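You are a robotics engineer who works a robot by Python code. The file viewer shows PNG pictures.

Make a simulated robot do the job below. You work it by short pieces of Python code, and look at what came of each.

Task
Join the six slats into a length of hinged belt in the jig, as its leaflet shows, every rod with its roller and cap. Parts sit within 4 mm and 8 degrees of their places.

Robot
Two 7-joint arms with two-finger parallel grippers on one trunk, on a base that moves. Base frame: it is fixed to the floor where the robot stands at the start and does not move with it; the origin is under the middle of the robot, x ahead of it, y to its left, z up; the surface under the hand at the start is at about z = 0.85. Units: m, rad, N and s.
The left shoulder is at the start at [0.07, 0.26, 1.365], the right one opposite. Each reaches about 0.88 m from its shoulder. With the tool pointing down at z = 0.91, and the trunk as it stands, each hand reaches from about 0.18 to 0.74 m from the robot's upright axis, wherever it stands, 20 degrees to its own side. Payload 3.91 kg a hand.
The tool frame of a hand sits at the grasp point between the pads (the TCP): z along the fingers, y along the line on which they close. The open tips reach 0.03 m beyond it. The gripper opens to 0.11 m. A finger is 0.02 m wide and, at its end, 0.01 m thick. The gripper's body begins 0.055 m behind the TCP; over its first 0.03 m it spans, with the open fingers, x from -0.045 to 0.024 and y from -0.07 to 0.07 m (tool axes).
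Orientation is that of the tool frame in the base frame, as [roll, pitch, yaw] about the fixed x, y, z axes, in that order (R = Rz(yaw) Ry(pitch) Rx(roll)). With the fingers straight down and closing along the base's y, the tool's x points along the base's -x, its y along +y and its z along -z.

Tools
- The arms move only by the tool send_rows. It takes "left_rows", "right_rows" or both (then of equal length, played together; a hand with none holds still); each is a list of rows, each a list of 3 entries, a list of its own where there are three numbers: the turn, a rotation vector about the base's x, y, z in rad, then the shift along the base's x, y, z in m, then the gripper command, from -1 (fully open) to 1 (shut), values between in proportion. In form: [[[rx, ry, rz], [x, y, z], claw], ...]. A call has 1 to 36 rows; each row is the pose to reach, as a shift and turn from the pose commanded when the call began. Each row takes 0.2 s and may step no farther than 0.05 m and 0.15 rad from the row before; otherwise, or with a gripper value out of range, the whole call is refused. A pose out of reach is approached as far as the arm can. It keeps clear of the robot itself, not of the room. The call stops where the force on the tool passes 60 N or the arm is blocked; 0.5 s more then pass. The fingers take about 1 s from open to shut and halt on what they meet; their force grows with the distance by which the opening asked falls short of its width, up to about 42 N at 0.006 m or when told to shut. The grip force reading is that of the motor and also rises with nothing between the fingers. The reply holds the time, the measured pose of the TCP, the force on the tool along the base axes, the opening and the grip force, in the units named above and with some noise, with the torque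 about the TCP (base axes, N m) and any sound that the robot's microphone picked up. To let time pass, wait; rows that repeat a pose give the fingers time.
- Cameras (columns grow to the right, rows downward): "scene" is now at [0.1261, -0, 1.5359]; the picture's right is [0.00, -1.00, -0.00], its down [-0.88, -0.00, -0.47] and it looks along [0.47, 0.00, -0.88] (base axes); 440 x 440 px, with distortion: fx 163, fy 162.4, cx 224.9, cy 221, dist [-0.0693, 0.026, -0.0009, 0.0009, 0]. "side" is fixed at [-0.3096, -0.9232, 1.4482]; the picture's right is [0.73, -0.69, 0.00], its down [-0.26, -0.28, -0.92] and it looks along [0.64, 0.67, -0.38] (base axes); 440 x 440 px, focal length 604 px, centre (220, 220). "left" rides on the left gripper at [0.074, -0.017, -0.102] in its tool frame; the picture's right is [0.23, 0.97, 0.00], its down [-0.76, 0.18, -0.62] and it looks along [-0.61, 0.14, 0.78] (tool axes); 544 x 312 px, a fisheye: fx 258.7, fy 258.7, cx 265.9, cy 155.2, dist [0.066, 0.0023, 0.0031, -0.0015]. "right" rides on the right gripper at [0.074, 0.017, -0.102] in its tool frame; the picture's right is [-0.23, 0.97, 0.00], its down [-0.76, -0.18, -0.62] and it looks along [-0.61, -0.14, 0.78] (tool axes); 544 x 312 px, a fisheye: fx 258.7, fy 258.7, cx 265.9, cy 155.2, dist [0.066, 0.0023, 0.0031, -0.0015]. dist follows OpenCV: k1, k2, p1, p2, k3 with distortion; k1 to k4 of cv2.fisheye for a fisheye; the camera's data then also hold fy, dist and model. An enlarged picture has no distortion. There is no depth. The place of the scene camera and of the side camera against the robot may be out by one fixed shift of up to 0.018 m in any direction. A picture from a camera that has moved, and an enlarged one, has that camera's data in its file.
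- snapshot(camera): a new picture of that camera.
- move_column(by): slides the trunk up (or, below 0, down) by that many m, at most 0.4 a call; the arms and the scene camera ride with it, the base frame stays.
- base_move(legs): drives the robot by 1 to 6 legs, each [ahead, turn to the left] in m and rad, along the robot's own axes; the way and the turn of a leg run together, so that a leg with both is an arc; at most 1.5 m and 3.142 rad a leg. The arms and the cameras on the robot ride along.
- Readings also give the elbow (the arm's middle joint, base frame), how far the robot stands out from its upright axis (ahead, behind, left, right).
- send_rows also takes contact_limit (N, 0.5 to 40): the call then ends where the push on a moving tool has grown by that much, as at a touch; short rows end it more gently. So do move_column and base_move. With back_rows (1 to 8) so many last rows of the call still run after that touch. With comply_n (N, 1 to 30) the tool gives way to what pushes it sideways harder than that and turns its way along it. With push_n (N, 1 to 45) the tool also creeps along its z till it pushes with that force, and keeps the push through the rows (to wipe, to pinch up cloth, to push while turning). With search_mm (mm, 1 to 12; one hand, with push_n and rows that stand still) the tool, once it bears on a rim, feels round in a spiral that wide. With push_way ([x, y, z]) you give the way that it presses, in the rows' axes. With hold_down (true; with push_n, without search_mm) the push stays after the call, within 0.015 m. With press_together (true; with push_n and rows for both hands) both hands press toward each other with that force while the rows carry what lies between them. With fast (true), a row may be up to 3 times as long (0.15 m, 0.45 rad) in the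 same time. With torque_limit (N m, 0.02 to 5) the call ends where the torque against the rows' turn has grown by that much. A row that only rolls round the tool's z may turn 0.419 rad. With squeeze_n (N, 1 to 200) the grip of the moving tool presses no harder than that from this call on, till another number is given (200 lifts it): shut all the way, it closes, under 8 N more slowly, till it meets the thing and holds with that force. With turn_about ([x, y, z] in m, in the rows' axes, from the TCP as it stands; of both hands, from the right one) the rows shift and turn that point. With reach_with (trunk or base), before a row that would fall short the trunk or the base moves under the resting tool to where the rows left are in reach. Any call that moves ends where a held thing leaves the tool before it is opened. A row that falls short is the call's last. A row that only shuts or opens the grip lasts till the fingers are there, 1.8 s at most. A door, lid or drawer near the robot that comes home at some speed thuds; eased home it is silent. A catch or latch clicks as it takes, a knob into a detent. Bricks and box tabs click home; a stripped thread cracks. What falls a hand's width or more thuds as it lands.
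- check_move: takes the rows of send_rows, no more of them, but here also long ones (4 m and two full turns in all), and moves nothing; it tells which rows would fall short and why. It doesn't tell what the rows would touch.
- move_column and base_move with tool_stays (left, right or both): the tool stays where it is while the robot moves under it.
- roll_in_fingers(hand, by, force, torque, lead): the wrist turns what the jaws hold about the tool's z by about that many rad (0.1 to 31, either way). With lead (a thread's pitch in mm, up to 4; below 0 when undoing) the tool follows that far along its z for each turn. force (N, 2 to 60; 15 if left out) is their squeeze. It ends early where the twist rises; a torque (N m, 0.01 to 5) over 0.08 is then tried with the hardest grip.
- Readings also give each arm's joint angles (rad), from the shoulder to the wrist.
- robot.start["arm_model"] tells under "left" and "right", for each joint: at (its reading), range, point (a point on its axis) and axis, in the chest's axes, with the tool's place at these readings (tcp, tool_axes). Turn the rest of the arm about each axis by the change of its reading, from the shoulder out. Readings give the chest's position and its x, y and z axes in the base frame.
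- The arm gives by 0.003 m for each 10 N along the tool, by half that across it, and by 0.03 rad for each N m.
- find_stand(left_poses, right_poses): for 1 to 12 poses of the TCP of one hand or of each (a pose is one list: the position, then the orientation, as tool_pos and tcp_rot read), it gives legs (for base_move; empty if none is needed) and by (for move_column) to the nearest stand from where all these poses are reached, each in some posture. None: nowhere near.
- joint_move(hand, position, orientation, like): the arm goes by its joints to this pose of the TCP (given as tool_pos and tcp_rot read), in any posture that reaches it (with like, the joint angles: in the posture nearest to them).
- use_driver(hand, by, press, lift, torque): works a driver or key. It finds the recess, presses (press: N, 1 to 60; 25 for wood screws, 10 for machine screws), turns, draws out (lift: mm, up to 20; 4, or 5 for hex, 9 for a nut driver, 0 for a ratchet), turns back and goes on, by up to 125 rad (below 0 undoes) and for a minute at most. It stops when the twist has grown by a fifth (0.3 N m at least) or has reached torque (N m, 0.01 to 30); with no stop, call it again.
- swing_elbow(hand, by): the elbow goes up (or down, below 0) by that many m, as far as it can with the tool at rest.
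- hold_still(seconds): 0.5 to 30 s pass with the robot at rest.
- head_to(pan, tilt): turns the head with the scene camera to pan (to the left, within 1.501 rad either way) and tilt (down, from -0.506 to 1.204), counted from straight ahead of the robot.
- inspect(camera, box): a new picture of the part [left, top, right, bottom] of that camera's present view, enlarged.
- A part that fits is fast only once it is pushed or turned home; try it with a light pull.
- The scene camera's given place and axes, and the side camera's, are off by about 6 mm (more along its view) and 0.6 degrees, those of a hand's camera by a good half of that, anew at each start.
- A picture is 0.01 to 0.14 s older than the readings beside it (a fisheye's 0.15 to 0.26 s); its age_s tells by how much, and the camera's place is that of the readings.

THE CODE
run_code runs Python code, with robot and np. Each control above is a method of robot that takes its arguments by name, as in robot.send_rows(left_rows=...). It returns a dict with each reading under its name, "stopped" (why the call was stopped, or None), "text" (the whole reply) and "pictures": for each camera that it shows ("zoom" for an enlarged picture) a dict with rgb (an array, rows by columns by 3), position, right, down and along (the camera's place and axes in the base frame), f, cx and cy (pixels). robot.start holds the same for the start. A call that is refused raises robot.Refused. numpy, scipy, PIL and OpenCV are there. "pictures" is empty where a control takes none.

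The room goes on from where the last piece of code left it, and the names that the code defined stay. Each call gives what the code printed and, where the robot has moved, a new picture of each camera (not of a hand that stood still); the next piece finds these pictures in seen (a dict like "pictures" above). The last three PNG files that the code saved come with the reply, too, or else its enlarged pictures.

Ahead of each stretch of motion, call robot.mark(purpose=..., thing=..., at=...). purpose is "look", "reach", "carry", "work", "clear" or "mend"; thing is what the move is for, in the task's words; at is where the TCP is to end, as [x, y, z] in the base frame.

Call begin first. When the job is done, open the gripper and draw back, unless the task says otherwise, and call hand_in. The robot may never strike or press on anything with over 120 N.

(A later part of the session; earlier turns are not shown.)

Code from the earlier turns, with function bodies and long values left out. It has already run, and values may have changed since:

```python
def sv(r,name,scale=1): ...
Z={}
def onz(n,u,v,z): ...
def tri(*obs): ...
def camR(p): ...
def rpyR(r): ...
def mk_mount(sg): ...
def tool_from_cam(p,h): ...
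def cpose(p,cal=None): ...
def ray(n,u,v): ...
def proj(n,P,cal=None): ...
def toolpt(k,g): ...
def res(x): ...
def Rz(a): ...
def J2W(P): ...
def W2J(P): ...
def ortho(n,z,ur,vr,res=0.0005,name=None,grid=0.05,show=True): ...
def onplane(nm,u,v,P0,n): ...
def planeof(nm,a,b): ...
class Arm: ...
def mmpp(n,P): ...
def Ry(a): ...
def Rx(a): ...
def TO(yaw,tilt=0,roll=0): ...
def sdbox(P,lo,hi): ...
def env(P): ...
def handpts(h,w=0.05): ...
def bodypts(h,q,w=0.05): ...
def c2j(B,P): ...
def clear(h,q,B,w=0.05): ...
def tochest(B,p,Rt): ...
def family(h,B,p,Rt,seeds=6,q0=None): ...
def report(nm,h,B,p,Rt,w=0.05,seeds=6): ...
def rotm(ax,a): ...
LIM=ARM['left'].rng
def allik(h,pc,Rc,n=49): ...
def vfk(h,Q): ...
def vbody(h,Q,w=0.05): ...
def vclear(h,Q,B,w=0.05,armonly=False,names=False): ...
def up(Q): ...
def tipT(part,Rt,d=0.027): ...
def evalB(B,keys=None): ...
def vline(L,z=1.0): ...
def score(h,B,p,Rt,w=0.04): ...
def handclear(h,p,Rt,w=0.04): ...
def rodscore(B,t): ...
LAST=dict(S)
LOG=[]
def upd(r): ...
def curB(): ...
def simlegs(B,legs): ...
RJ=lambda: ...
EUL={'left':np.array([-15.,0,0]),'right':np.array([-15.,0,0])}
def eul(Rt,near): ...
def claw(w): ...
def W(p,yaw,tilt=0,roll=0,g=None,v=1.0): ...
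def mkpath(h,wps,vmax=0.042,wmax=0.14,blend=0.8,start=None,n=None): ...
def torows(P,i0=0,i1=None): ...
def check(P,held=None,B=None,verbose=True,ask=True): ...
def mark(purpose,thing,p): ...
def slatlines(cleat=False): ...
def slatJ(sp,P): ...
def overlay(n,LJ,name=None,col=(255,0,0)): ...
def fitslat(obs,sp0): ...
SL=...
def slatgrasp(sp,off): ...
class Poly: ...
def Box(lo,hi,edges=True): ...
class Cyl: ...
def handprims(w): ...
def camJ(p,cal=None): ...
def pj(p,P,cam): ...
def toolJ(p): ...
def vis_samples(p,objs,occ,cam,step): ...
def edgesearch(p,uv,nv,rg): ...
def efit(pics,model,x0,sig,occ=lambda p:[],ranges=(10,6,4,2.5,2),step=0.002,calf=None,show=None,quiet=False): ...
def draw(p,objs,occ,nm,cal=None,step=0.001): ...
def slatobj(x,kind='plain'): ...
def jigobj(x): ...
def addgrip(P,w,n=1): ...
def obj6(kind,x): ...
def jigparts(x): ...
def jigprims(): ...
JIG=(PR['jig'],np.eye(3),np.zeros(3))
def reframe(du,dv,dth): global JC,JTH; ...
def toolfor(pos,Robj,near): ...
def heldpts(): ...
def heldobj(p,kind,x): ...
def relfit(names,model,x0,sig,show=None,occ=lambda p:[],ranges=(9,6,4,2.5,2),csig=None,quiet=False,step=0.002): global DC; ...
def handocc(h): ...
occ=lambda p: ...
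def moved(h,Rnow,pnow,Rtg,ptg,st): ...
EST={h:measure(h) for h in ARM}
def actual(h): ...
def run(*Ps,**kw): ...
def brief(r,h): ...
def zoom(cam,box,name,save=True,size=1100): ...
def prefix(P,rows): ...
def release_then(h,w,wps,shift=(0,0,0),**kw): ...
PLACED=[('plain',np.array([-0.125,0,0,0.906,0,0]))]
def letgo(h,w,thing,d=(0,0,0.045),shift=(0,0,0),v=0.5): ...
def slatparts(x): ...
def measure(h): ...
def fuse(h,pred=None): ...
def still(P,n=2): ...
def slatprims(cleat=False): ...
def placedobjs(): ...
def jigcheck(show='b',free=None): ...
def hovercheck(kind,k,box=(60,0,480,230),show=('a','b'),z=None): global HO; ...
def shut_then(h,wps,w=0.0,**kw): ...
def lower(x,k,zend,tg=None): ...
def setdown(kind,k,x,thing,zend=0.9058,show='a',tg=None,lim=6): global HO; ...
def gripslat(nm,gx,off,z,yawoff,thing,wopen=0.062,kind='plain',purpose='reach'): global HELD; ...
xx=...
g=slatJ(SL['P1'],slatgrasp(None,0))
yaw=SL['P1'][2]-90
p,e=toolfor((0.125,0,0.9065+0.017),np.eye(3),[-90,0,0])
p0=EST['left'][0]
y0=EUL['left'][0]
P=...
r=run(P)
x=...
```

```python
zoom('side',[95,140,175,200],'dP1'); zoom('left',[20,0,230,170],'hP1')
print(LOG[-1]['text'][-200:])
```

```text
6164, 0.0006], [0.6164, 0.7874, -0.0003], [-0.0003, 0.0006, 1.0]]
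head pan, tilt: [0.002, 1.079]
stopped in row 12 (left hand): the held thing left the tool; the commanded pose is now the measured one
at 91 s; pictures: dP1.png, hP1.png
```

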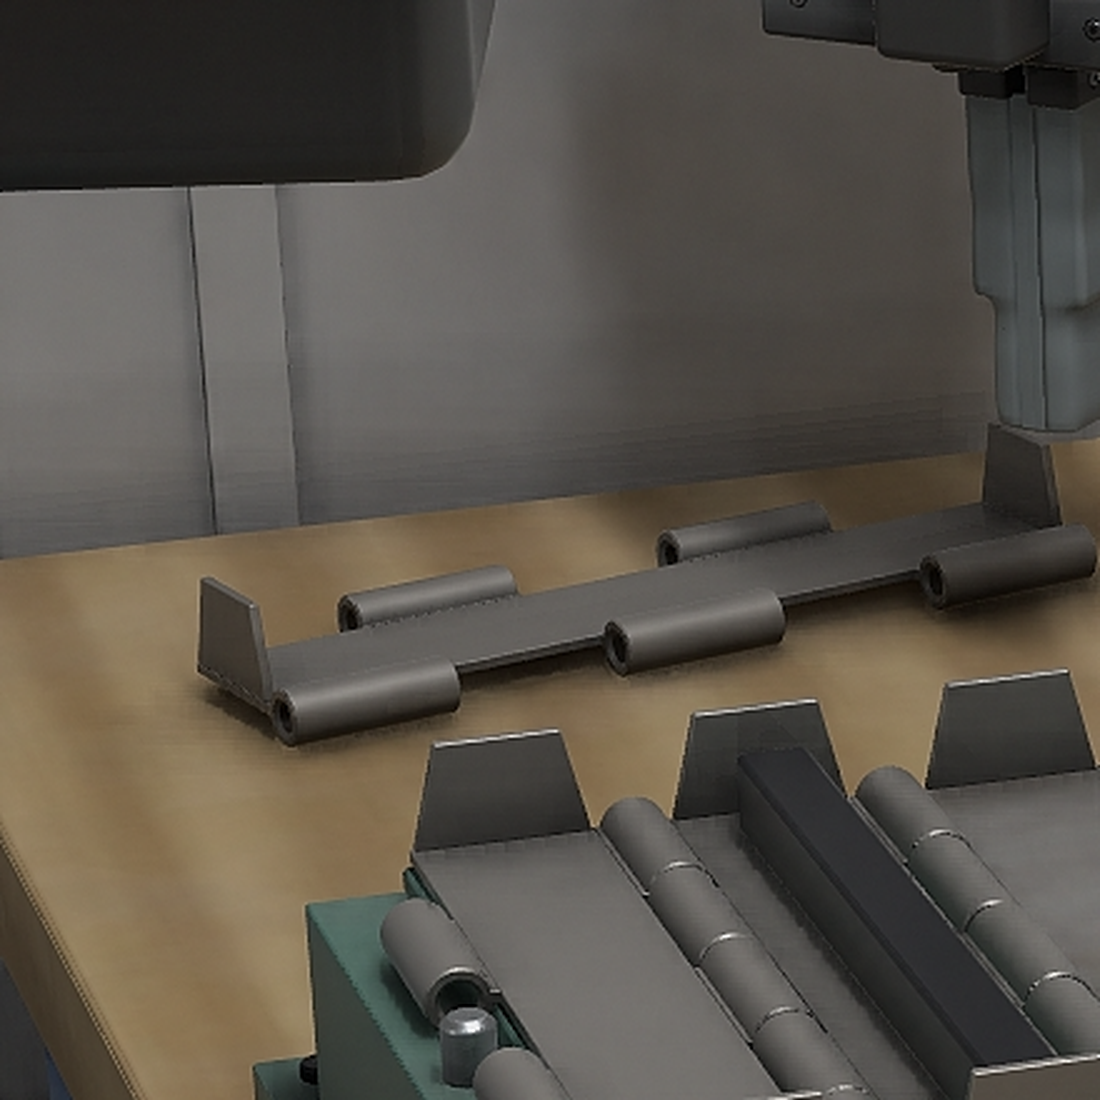

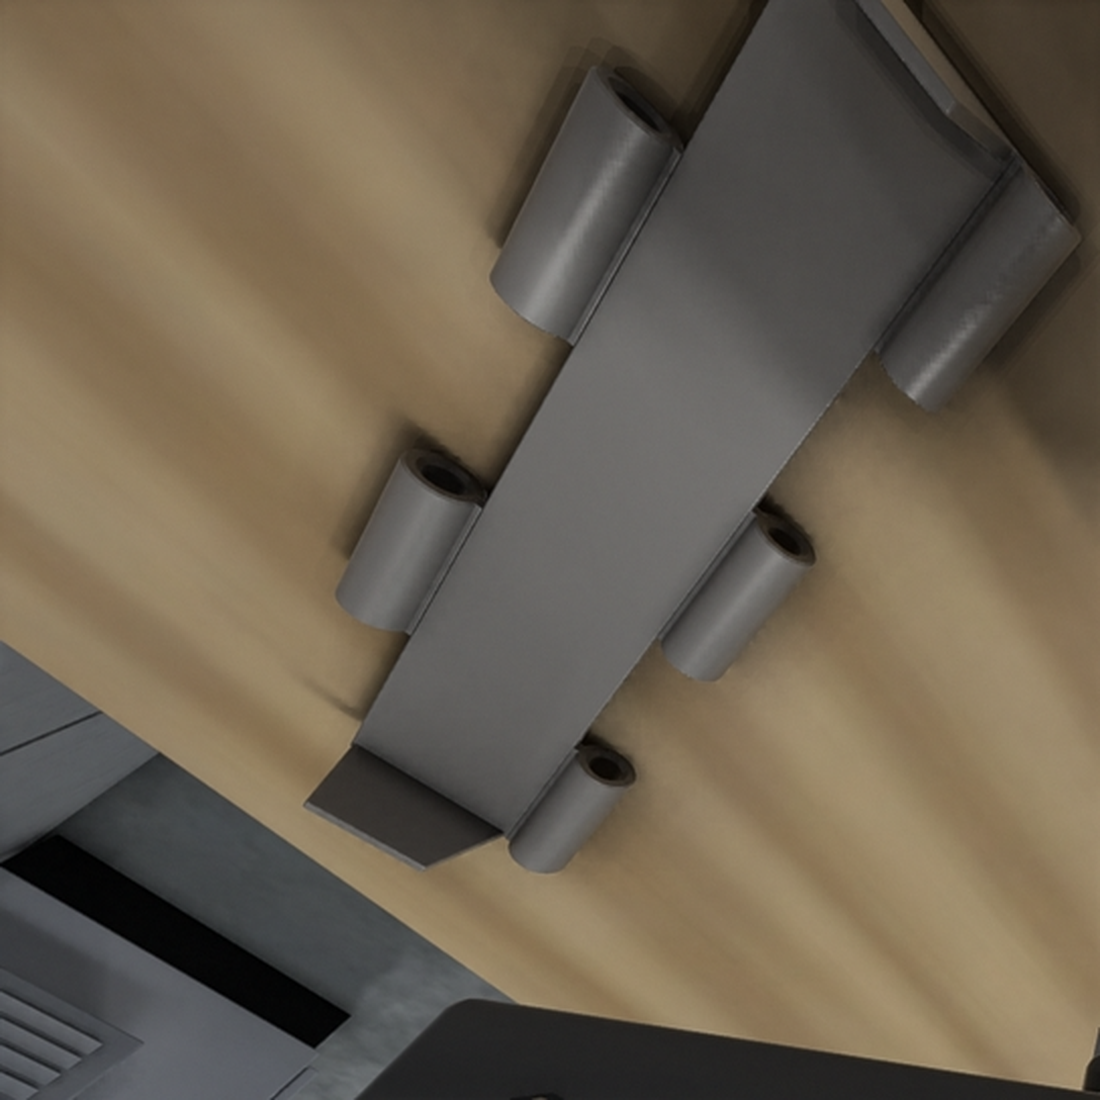

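```python
x0=fitslat([('dP1',(0.025,-0.0998,0),286,717),('dP1',(0.025,-0.0196,0),618,647),('dP1',(0.025,0.0606,0),932,581),('dP1',(-0.025,-0.0596,0),350,617),('dP1',(-0.025,0.0204,0),668,552)],[-0.04,0.38,-70.])
SL['P1']=x0+[0,0.002,0]
g=slatJ(SL['P1'],slatgrasp(None,0)); g[2]=0.8825; yaw=SL['P1'][2]-90
P=mkpath('left',[W(g+[0.01,-0.005,0.055],yaw,g=0.066),W(g+[0,0,0.04],yaw)]); still(P); check(P,ask=False)
mark('mend','plain slat 6',g+[0,0,0.04]); run(P)
zoom('left',[130,0,410,230],'h1',False)
x=efit(['h1'],lambda x,p:[slatobj(x)],np.r_[SL['P1'],0.857],[.003,.003,1,.002],show=['a'],ranges=(14,10,6,4,2.5,2))
```

```text
slat [ -0.0324   0.3874 -75.0858] res [-0.1 -2.3 -1.4 -2.1  0.3 -2.7  0.5  3.8  0.7  3.5]
left rows 9 nmin (13, 6) arm best/track/worst [('0.079', 'wallL', '6'), ('0.078', 'wallL', '6'), ('0.043', 'wallL', '6')] hand ('0.061', 'wallL', '6') held ('9', '', '0') qend [ 0.74  1.62 -2.09  1.21 -0.24  0.39 -1.16] j7 -1.18..-0.72 | 
 t=93.8 stop: None F [ 0.1 -0.3 -1.4] T [0.04 0.01 0.05] w 0.066 gf 0.0 q [ 0.69  1.61 -2.05  1.19 -0.23  0.4  -1.16] elb [-0.102  0.247  1.38 ] zc 1.3969 []
  at [-0.0299  0.3846  0.9215] [-165.08   -0.06   -0.32] innov [ 0.8  1.7 -1.   0.3  0.1  0. ] to go mm [-0.8 -1.7  1. ]
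fit [ -0.0305   0.386  -75.1361   0.8565] sd [0.0001 0.0001 0.0433 0.0002] n 520 rms 0.36
at 94 s; pictures: scene, left, side, a.png
```

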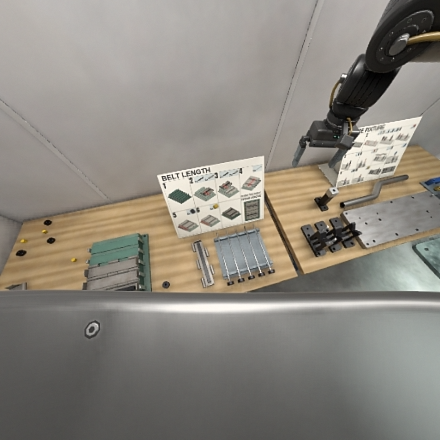

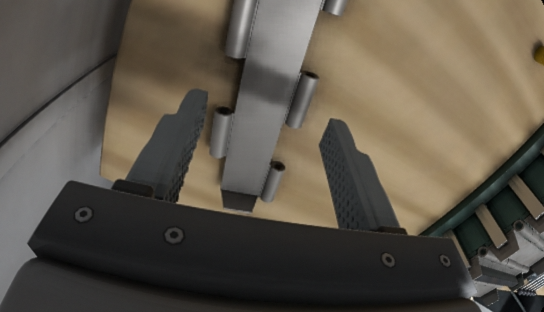

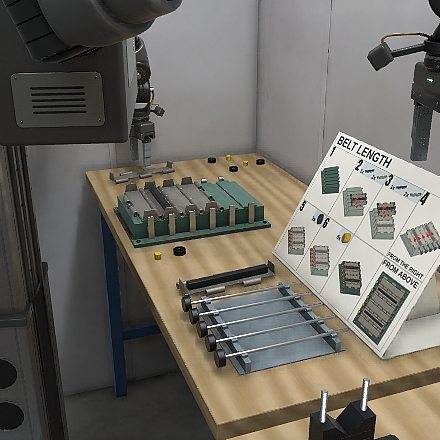

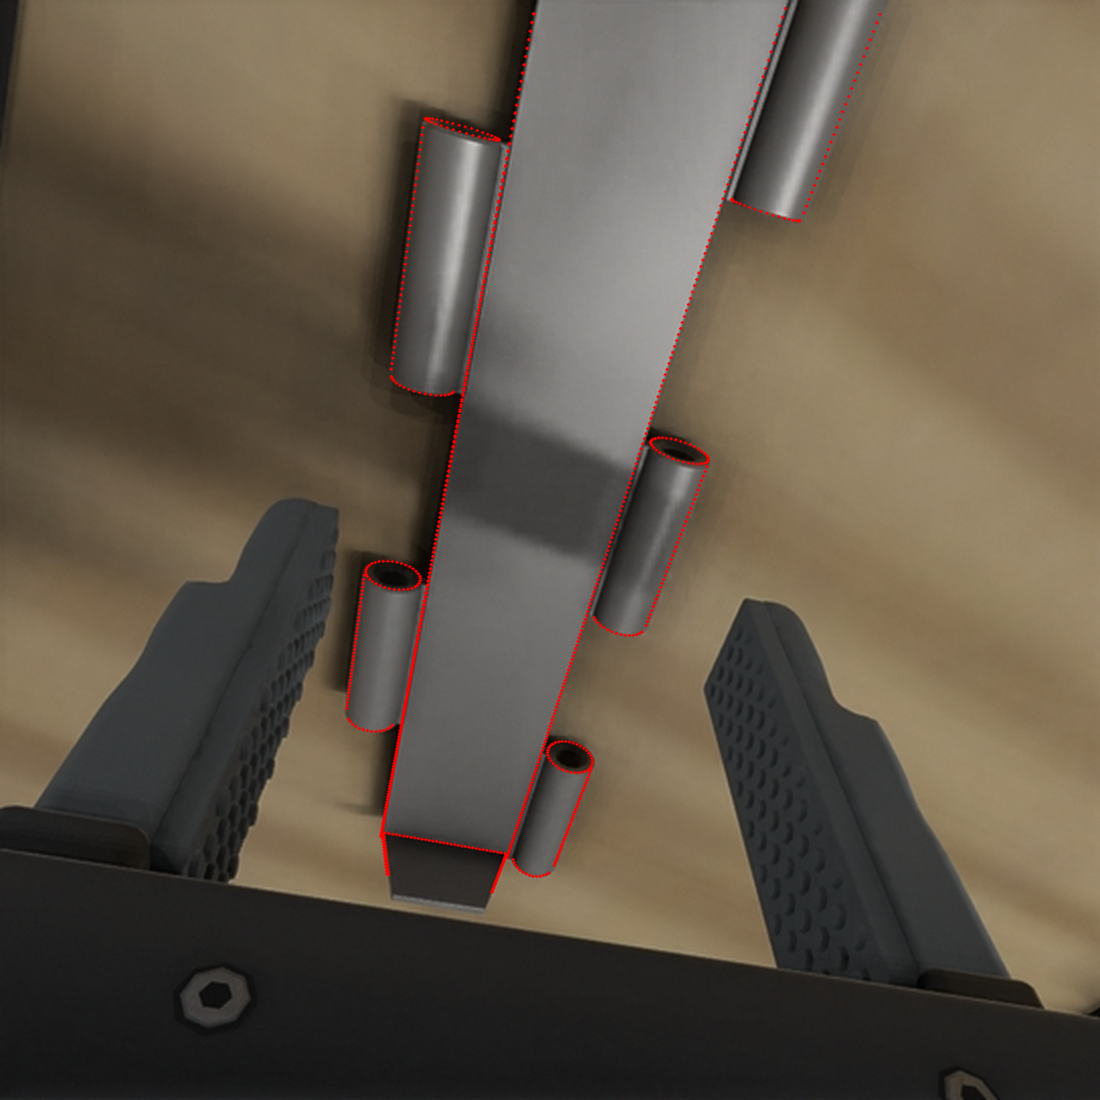

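```python
SL['P1']=x[:3].copy()
x=gripslat('P1',0.00675,0,0.8812,-90,'plain slat 6',wopen=0.06,purpose='mend')
p,e=toolfor((0.125,0,0.9065+0.017),np.eye(3),[-90,0,0]); p0=EST['left'][0]; y0=EUL['left'][0]
P=mkpath('left',[W(p0+[0,0,0.02],y0,v=0.12),W(p0+[0.015,-0.015,0.035],y0+3,v=0.3),W((0.07,0.30,0.945),-125,v=0.6),W((0.125,0.23,0.965),-97,v=0.6),W(p+[0,0.02,0.013],*e,v=0.7),W(p,*e,v=0.3)]); still(P); check(P,heldpts(),ask=False)
mark('carry','plain slat 6',p); r=run(P)
if not r['stopped']: x=hovercheck('plain',6)
```

```text
t=96.5 stop: None F [-0.1 -0.8  0.3] T [-0.04  0.09 -0.05] w 0.0483 gf 42.1 q [ 0.59  1.49 -2.11  1.09 -0.06  0.42 -1.03] elb [-0.082  0.234  1.344] zc 1.3969 []
  at [-0.0287  0.3786  0.8792] [-165.31   -0.11    0.21] innov [ 0.  -0.9 -2.  -0.2  0.1 -0.2] to go mm [-0.   0.9  2. ]
fit [ -0.0306   0.3852 -75.0836   0.8561] sd [0.0001 0.0001 0.0588 0.0002] n 307 rms 0.46
held [-0.0001 -0.007   0.0226]
left rows 29 nmin (7, 5) arm best/track/worst [('0.083', 'wallL', '0'), ('0.08', 'wallL', '0'), ('0.051', 'wallL', '3')] hand ('0.046', 'table', '0') held ('0.013', 'jig', '26') qend [ 0.43  1.12 -0.71  1.87 -1.46 -0.46  0.78] j7 -1.11..0.78 | 
 t=102.6 stop: None F [-0.5 -1.3 -3.3] T [-0.01 -0.01 -0.03] w 0.0483 gf 41.9 q [ 1.02  1.23 -1.58  1.9  -1.11 -0.33  0.86] elb [0.016 0.178 1.315] zc 1.401 []
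  at [0.1315 0.0014 0.9474] [-90.2   -0.29  -0.03] innov [-0.4  1.3  1.3 -0.2  0.2  0. ] to go mm [ 0.4 -1.3 -1.3]
pred [ 0.1245  0.0012  0.0299  0.9248  0.2405 -0.1709]
rel [ 0.1237 -0.0003 -0.1576  0.9237  0.0916  0.0625] dcam {'left': [-1.1, 0.1, 0.9, -3.7, -2.1, 0.6], 'side': [-0.3, 0.2, 0.5, 0.2, 0.0, -0.5]}
at 103 s; pictures: scene, left, side, a.png, b.png
```

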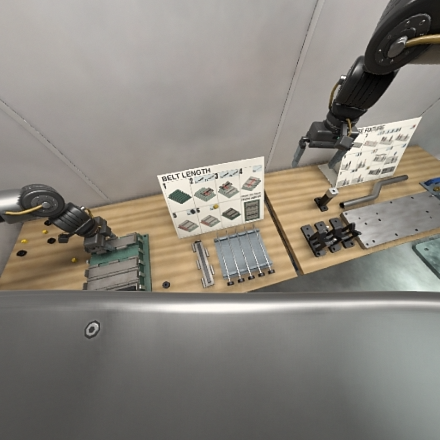

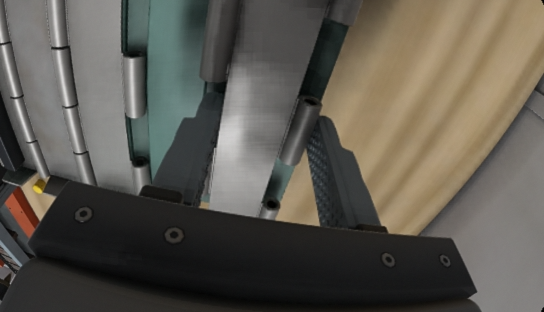

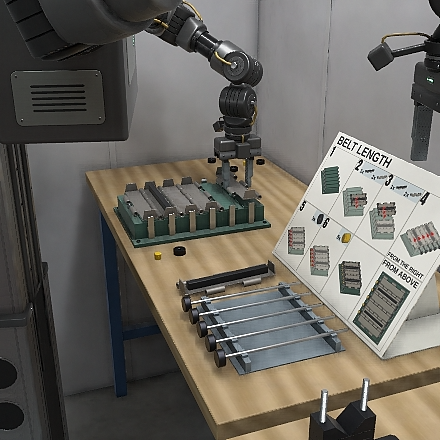

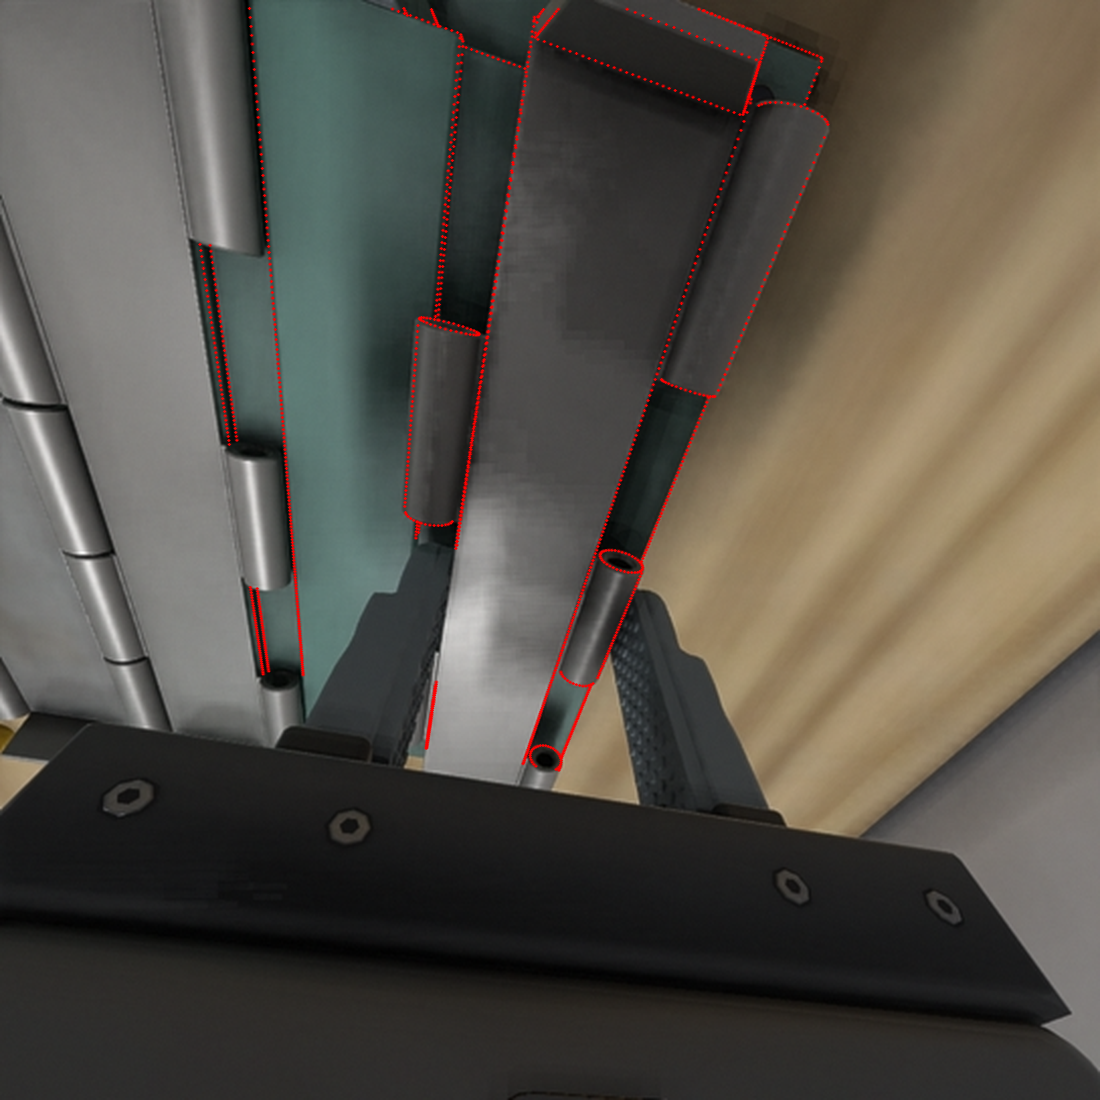

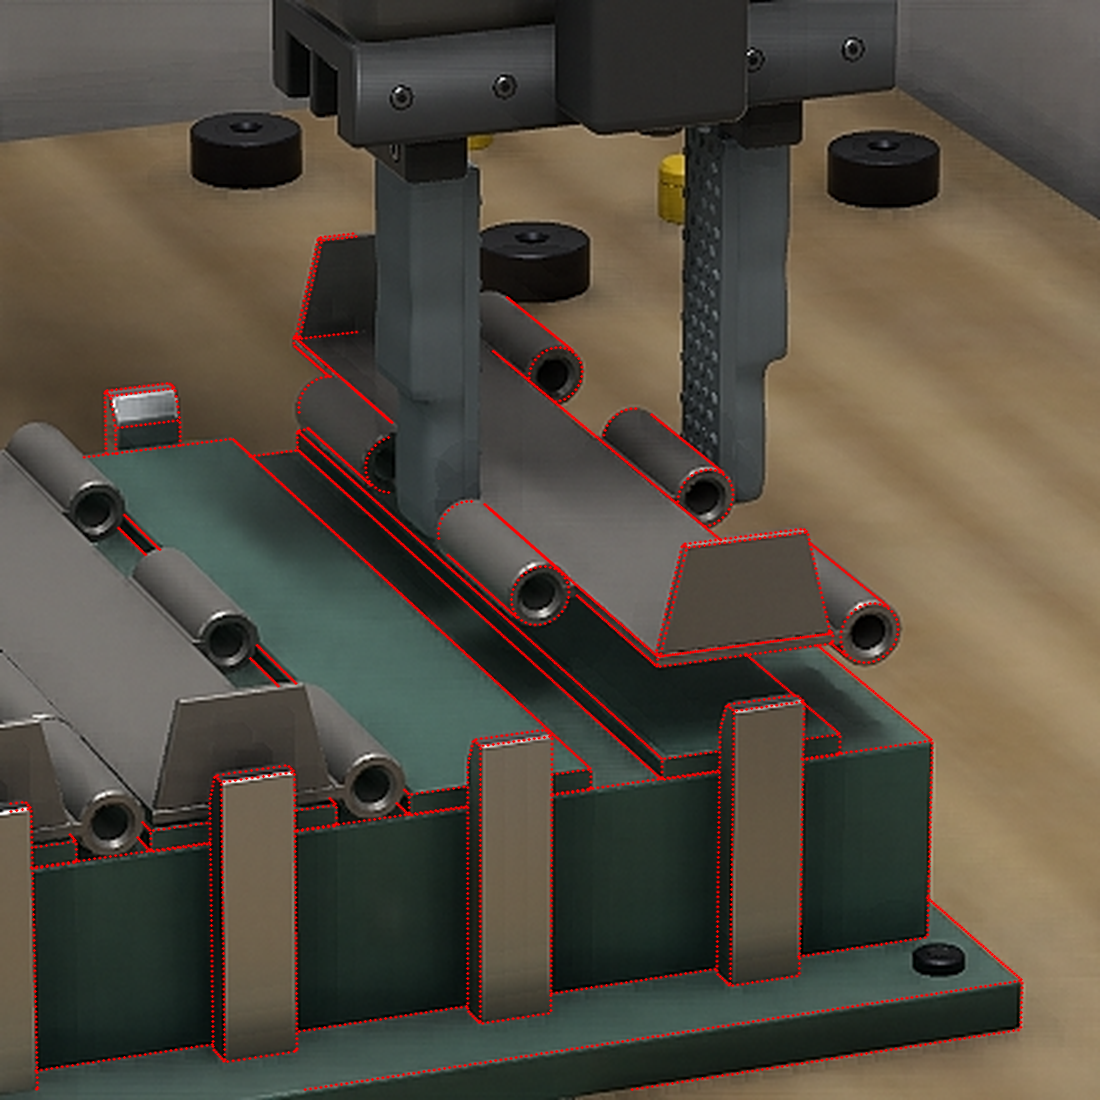

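```python
print(x, LAST['left'] if 'left' in LAST else list(LAST.keys()))
x=setdown('plain',6,x,'plain slat 6',0.9062)
print(x)
```

```text
[ 0.1237 -0.0003 -0.1576  0.9237  0.0916  0.0625] ['stopped', 'text', 'clock', 'left_tool_pos', 'left_tcp_rot', 'left_contact_force', 'left_wrist_torque', 'left_grip_width', 'left_finger_force', 'left_joint angles', 'left_elbow', 'right_tool_pos', 'right_tcp_rot', 'right_contact_force', 'right_wrist_torque', 'right_grip_width', 'right_finger_force', 'right_joint angles', 'right_elbow', 'trunk travel left (down, up)', 'robot x, y, heading', 'stands out', 'chest position', 'chest axes', 'head pan, tilt', 'pictures', 'arm_model', "left joints allow a turn about the tool's z of", 'stopped in row 6 (left hand)', 'left_mean force', 'right_mean force', 'stopped in row 8 (left hand)', 'stopped in row 10 (left hand)', 'stopped in row 12 (left hand)']
 t=104.8 stop: stopped in row 7 (left hand): the force on the tool changed by as much as was asked; the commanded pose now lies on the row's line, as far along as the tool got F [-0.1  3.2 -1.2] T [ 0.01 -0.05  0.04] w 0.0483 gf 42.2 q [ 1.03  1.21 -1.64  1.87 -1.06 -0.34  0.84] elb [0.022 0.176 1.31 ] zc 1.397 []
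  at [0.1318 0.0013 0.9309] [-90.14   0.11   0.09] innov [0. 0. 0. 0. 0. 0.] to go mm [ 1.1  0.4 -1. ]
pred [0.1248 0.0012 0.0887 0.9083 0.1137 0.2296]
rel [ 0.1244 -0.0002 -0.0878  0.9066 -0.3884  0.0784] dcam {'left': [-0.6, 0.2, 1.0, -2.6, -2.9, 1.2], 'side': [-0.4, 0.4, 0.7, 0.3, 0.1, -0.3]}
[ 0.1244 -0.0002 -0.0878  0.9066 -0.3884  0.0784]
at 105 s; pictures: scene, left, side, a.png
```

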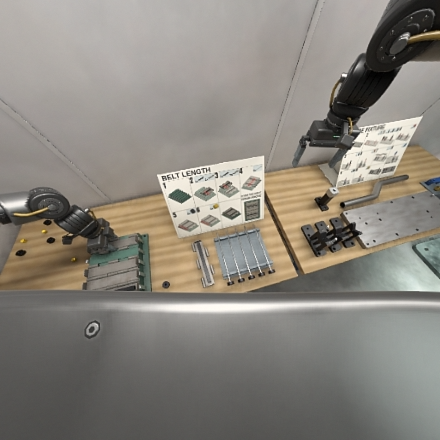

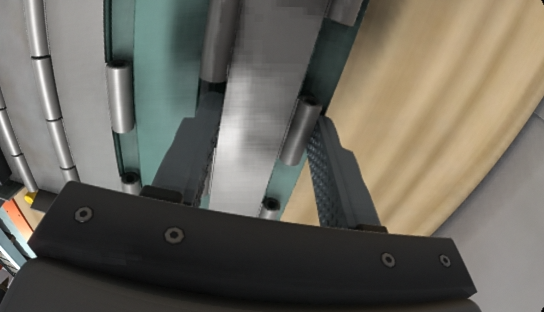

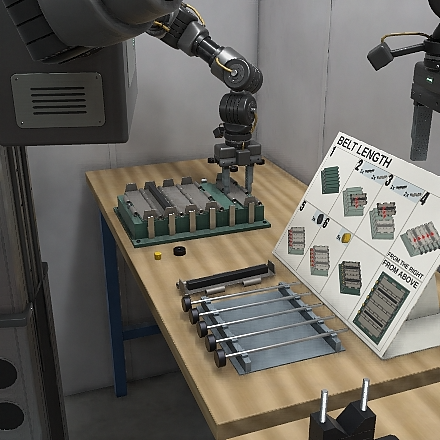

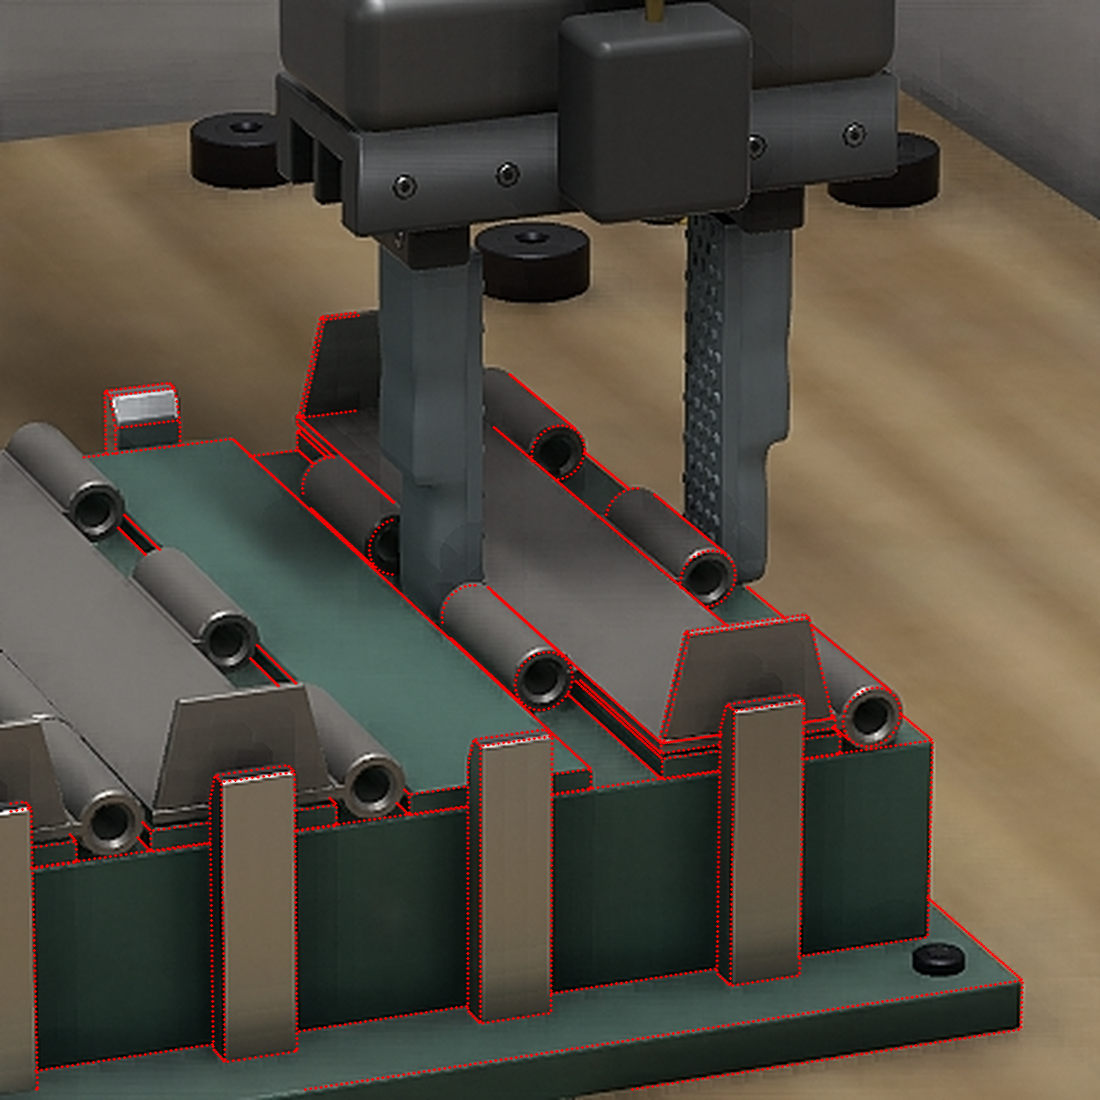

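```python
import inspect as _i
zoom('side',[265,125,440,365],'leaf')
```

```text
at 105 s; pictures: leaf.png
```

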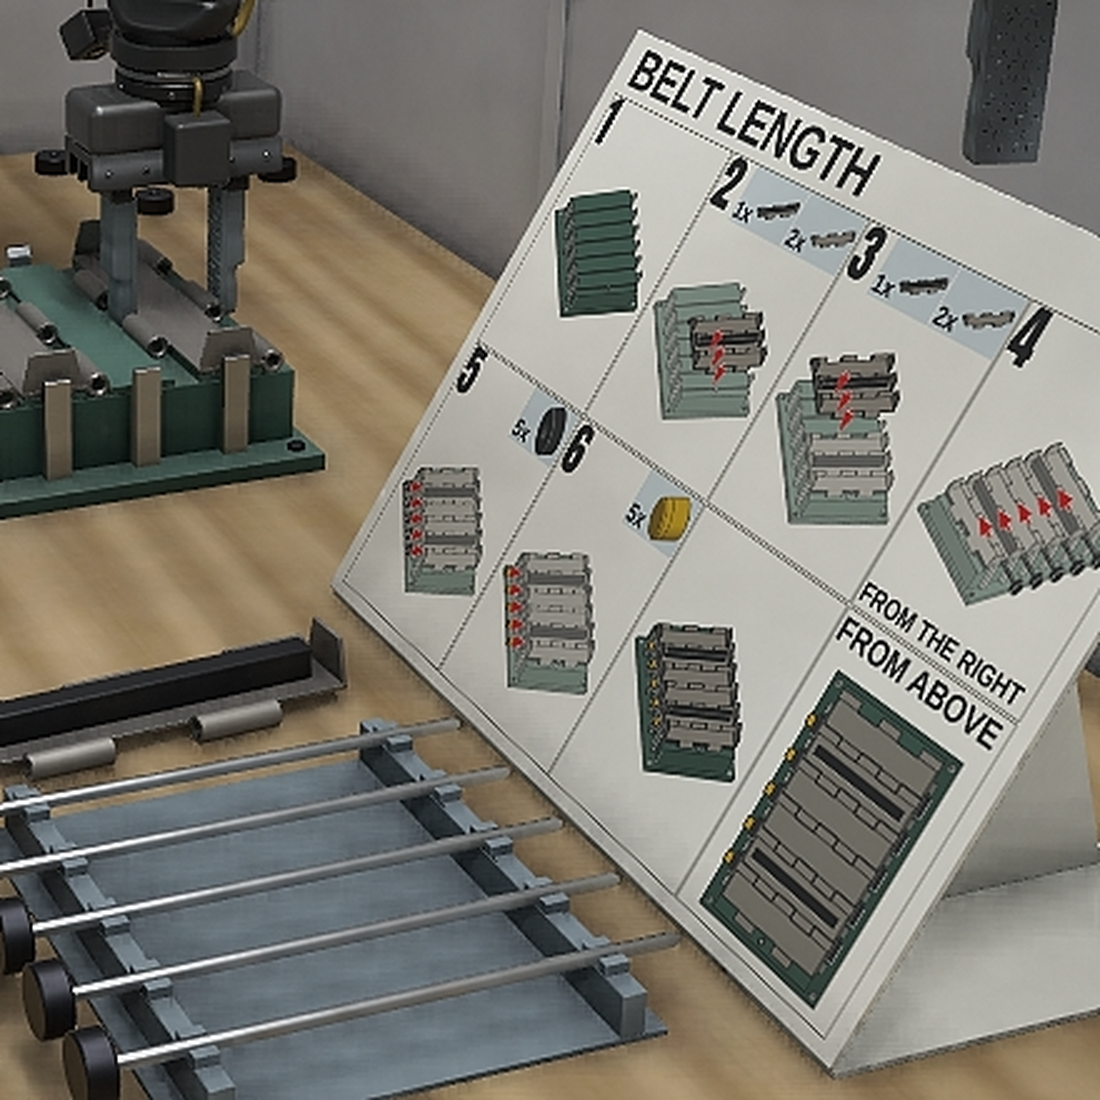

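```python
PLACED.append(('plain',np.array([0.1244,-0.0002,0,0.9066,0,0])))
c=proj(dict(seen['side'],cam='side'),J2W([-0.028,-0.354,0.86])); zoom('side',[c[0]-58,c[1]-58,c[0]+58,c[1]+58],'c2',False)
xx=efit(['c2'],lambda x,p:[slatobj(x,'cleat')],np.r_[SL['C2'],0.8566],[.003,.003,1,.0003],show=['a'])
SL['C2']=xx[:3]
g=slatJ(SL['C2'],[-0.0017,0,0]); g[2]=0.8888
for yo in(-90,-270):
    yaw=SL['C2'][2]+yo
    p0=EST['left'][0]
    P=release_then('left',0.054,[W(p0+[0,0,0.05],*EUL['left'],v=0.5),W([0.07,-0.15,1.0],(yaw-90)/2),W(g+[0,0,0.09],yaw,g=0.03),W(g+[0,0,0.03],yaw,v=0.6)],blend=0.6)
    check(P)
    for p,y in((g,yaw),([0.0735,0,0.94],yo)):
        Q=up(allik('left',*tochest(curB(),p,TO(y)))); print(y,len(Q),Q[:,6].min() if len(Q) else '',Q[:,6].max() if len(Q) else '')
print(LIM, EST['right'])
```

```text
fit [-0.0299 -0.3543 94.4265  0.8566] sd [0.0002 0.0005 0.0977 0.0003] n 824 rms 0.55
left rows 20 nmin (0, 12) arm best/track/worst [('0.099', 'chest', '16'), ('0.099', 'chest', '16'), ('0.098', 'chest', '16')] hand ('0.041', 'jig', '0') held ('9', '', '0') qend [ 1.13  0.13 -1.92  2.01 -1.4  -0.57 -2.46] j7 -2.82..2.94 | left hand would fall short: row 13, 14, 15, 16, 17, 18, 19, 20 (row 13: joint 3, 7 at its end (1 is at the shoulder); short by 0.025 m and 0.087 rad; another posture of the arm reaches the last pose; with reach_with the robot looks for a place from which the rows are in reach)
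4.426488306942844 14 -2.6035109056329264 -2.359906789184932
-90 13 0.8699911594725949 0.9980959154994187
left rows 19 nmin (11, 4) arm best/track/worst [('0.099', 'chest', '15'), ('0.099', 'chest', '15'), ('0.098', 'chest', '15')] hand ('0.041', 'jig', '0') held ('9', '', '0') qend [ 1.13  0.13 -1.92  2.01 -1.4  -0.57  0.68] j7 0.68..1.01 | every row is in reach
-175.57351169305716 14 0.5380817479568671 0.7816858644048614
-270 13 -2.2716014941171987 -2.143496738090375
[[-1.1519  2.9671]
 [-0.4014  2.5656]
 [-2.5656  2.5656]
 [ 0.0349  2.5133]
 [-1.4661  1.4661]
 [-2.0071  2.0071]
 [-3.002   3.002 ]] (array([ 0.0967, -0.7668,  1.2239]), array([[-0.9648,  0.2631, -0.0018],
       [ 0.2631,  0.9648,  0.0011],
       [ 0.002 ,  0.0006, -1.    ]]))
at 105 s; pictures: scene, side, a.png
```

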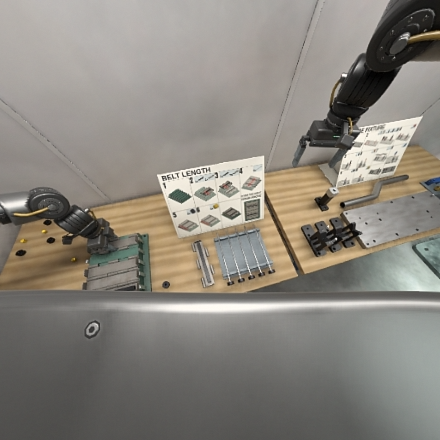

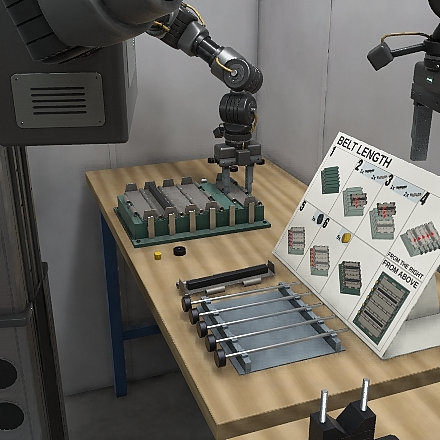

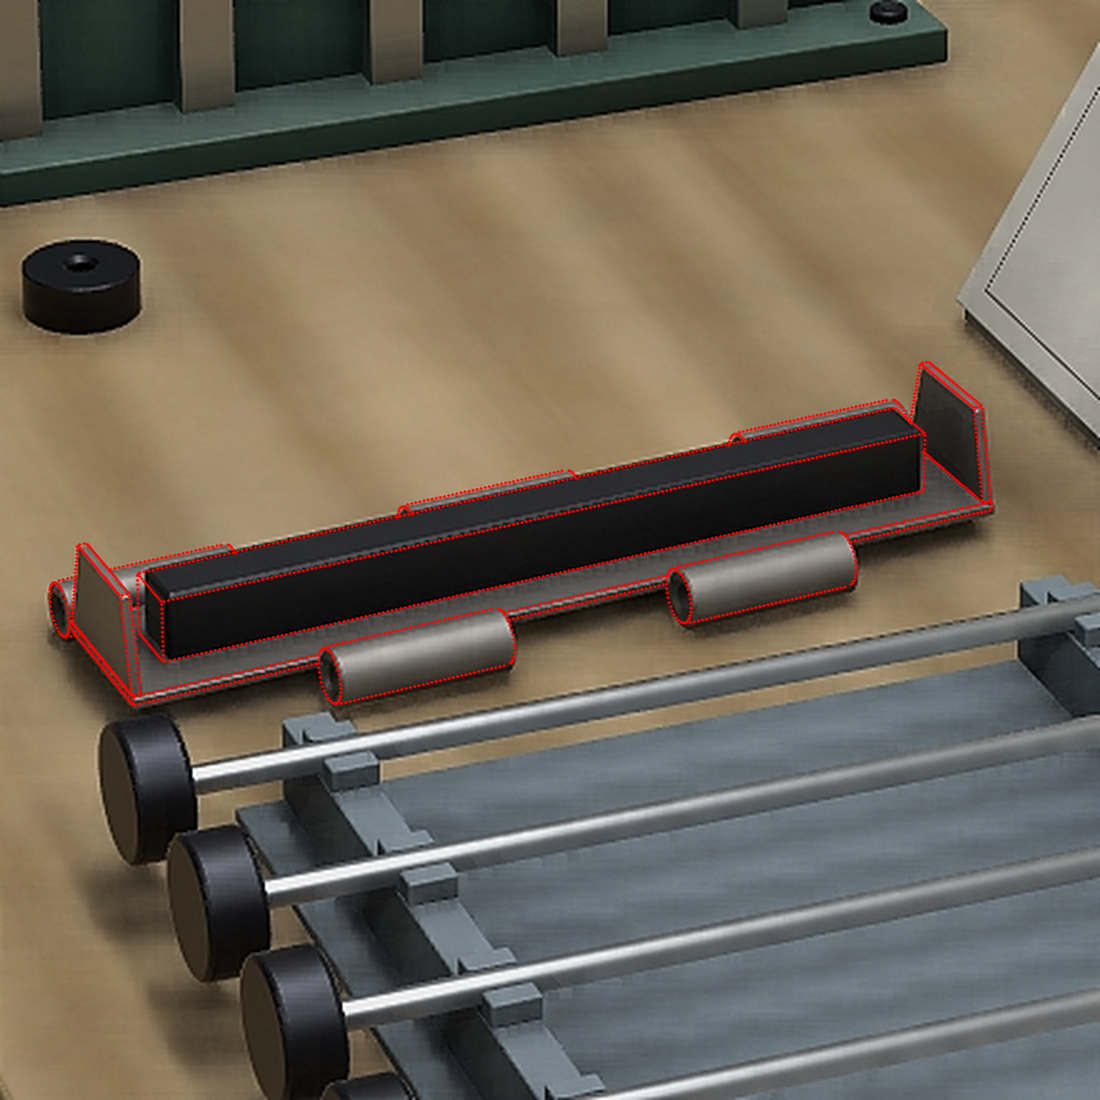

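```python
letgo('left',0.054,'plain slat 6')
yaw=SL['C2'][2]-270
P=still(mkpath('left',[W([0.08,-0.13,1.0],(yaw-90)/2),W(g+[0,0.02,0.085],yaw,g=0.024),W(g+[0,0,0.028],yaw,g=0.021,v=0.6)],blend=0.7))
check(P); mark('reach','cleated slat for land 5',g); run(P)
HO=handocc('left')
zoom('left',[60,0,480,260],'h1',False); c=proj(dict(seen['side'],cam='side'),J2W([-0.028,-0.354,0.875])); zoom('side',[c[0]-58,c[1]-58,c[0]+58,c[1]+58],'c2',False)
xx=efit(['h1'],lambda x,p:[slatobj(x,'cleat')],np.r_[SL['C2'],0.8566],[.003,.003,1,.0003],show=['a'])
draw(Z['c2'],[HO],[],'b')
```

```text
t=106.4 stop: None F [ 0.2 -0.4  0.6] T [ 0.02 -0.01  0.02] w 0.0535 gf 0.2 q [ 1.11  1.26 -1.59  1.97 -1.2  -0.3   0.92] elb [0.021 0.18  1.331] zc 1.3974 []
  at [ 0.1327 -0.0014  0.977 ] [-90.14   0.11   0.09] innov [ 0.9 -2.7  1.1 -0.  -0.  -0. ] to go mm [-0.9  2.7 -1.1]
left rows 18 nmin (12, 0) arm best/track/worst [('0.099', 'chest', '11'), ('0.099', 'chest', '11'), ('0.098', 'chest', '11')] hand ('0.082', 'table', '15') held ('9', '', '0') qend [ 1.16  0.12 -1.97  2.01 -1.34 -0.56  0.68] j7 0.68..0.95 | every row is in reach
 t=110.4 stop: None F [-0.3 -0.   0.8] T [0.01 0.01 0.01] w 0.0217 gf 0.0 q [ 1.26  0.07 -2.12  2.02 -1.18 -0.51  0.71] elb [ 0.14  -0.214  1.264] zc 1.3949 []
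  at [-0.0294 -0.3542  0.9152] [-175.45   -0.29   -0.03] innov [ 0.4  1.8 -1.6  0.   0.3  0.1] to go mm [-0.4 -1.8  1.6]
fit [-0.0304 -0.3532 94.3497  0.8568] sd [0.0001 0.0001 0.0652 0.0002] n 617 rms 0.41
at 110 s; pictures: scene, left, side, a.png, b.png
```

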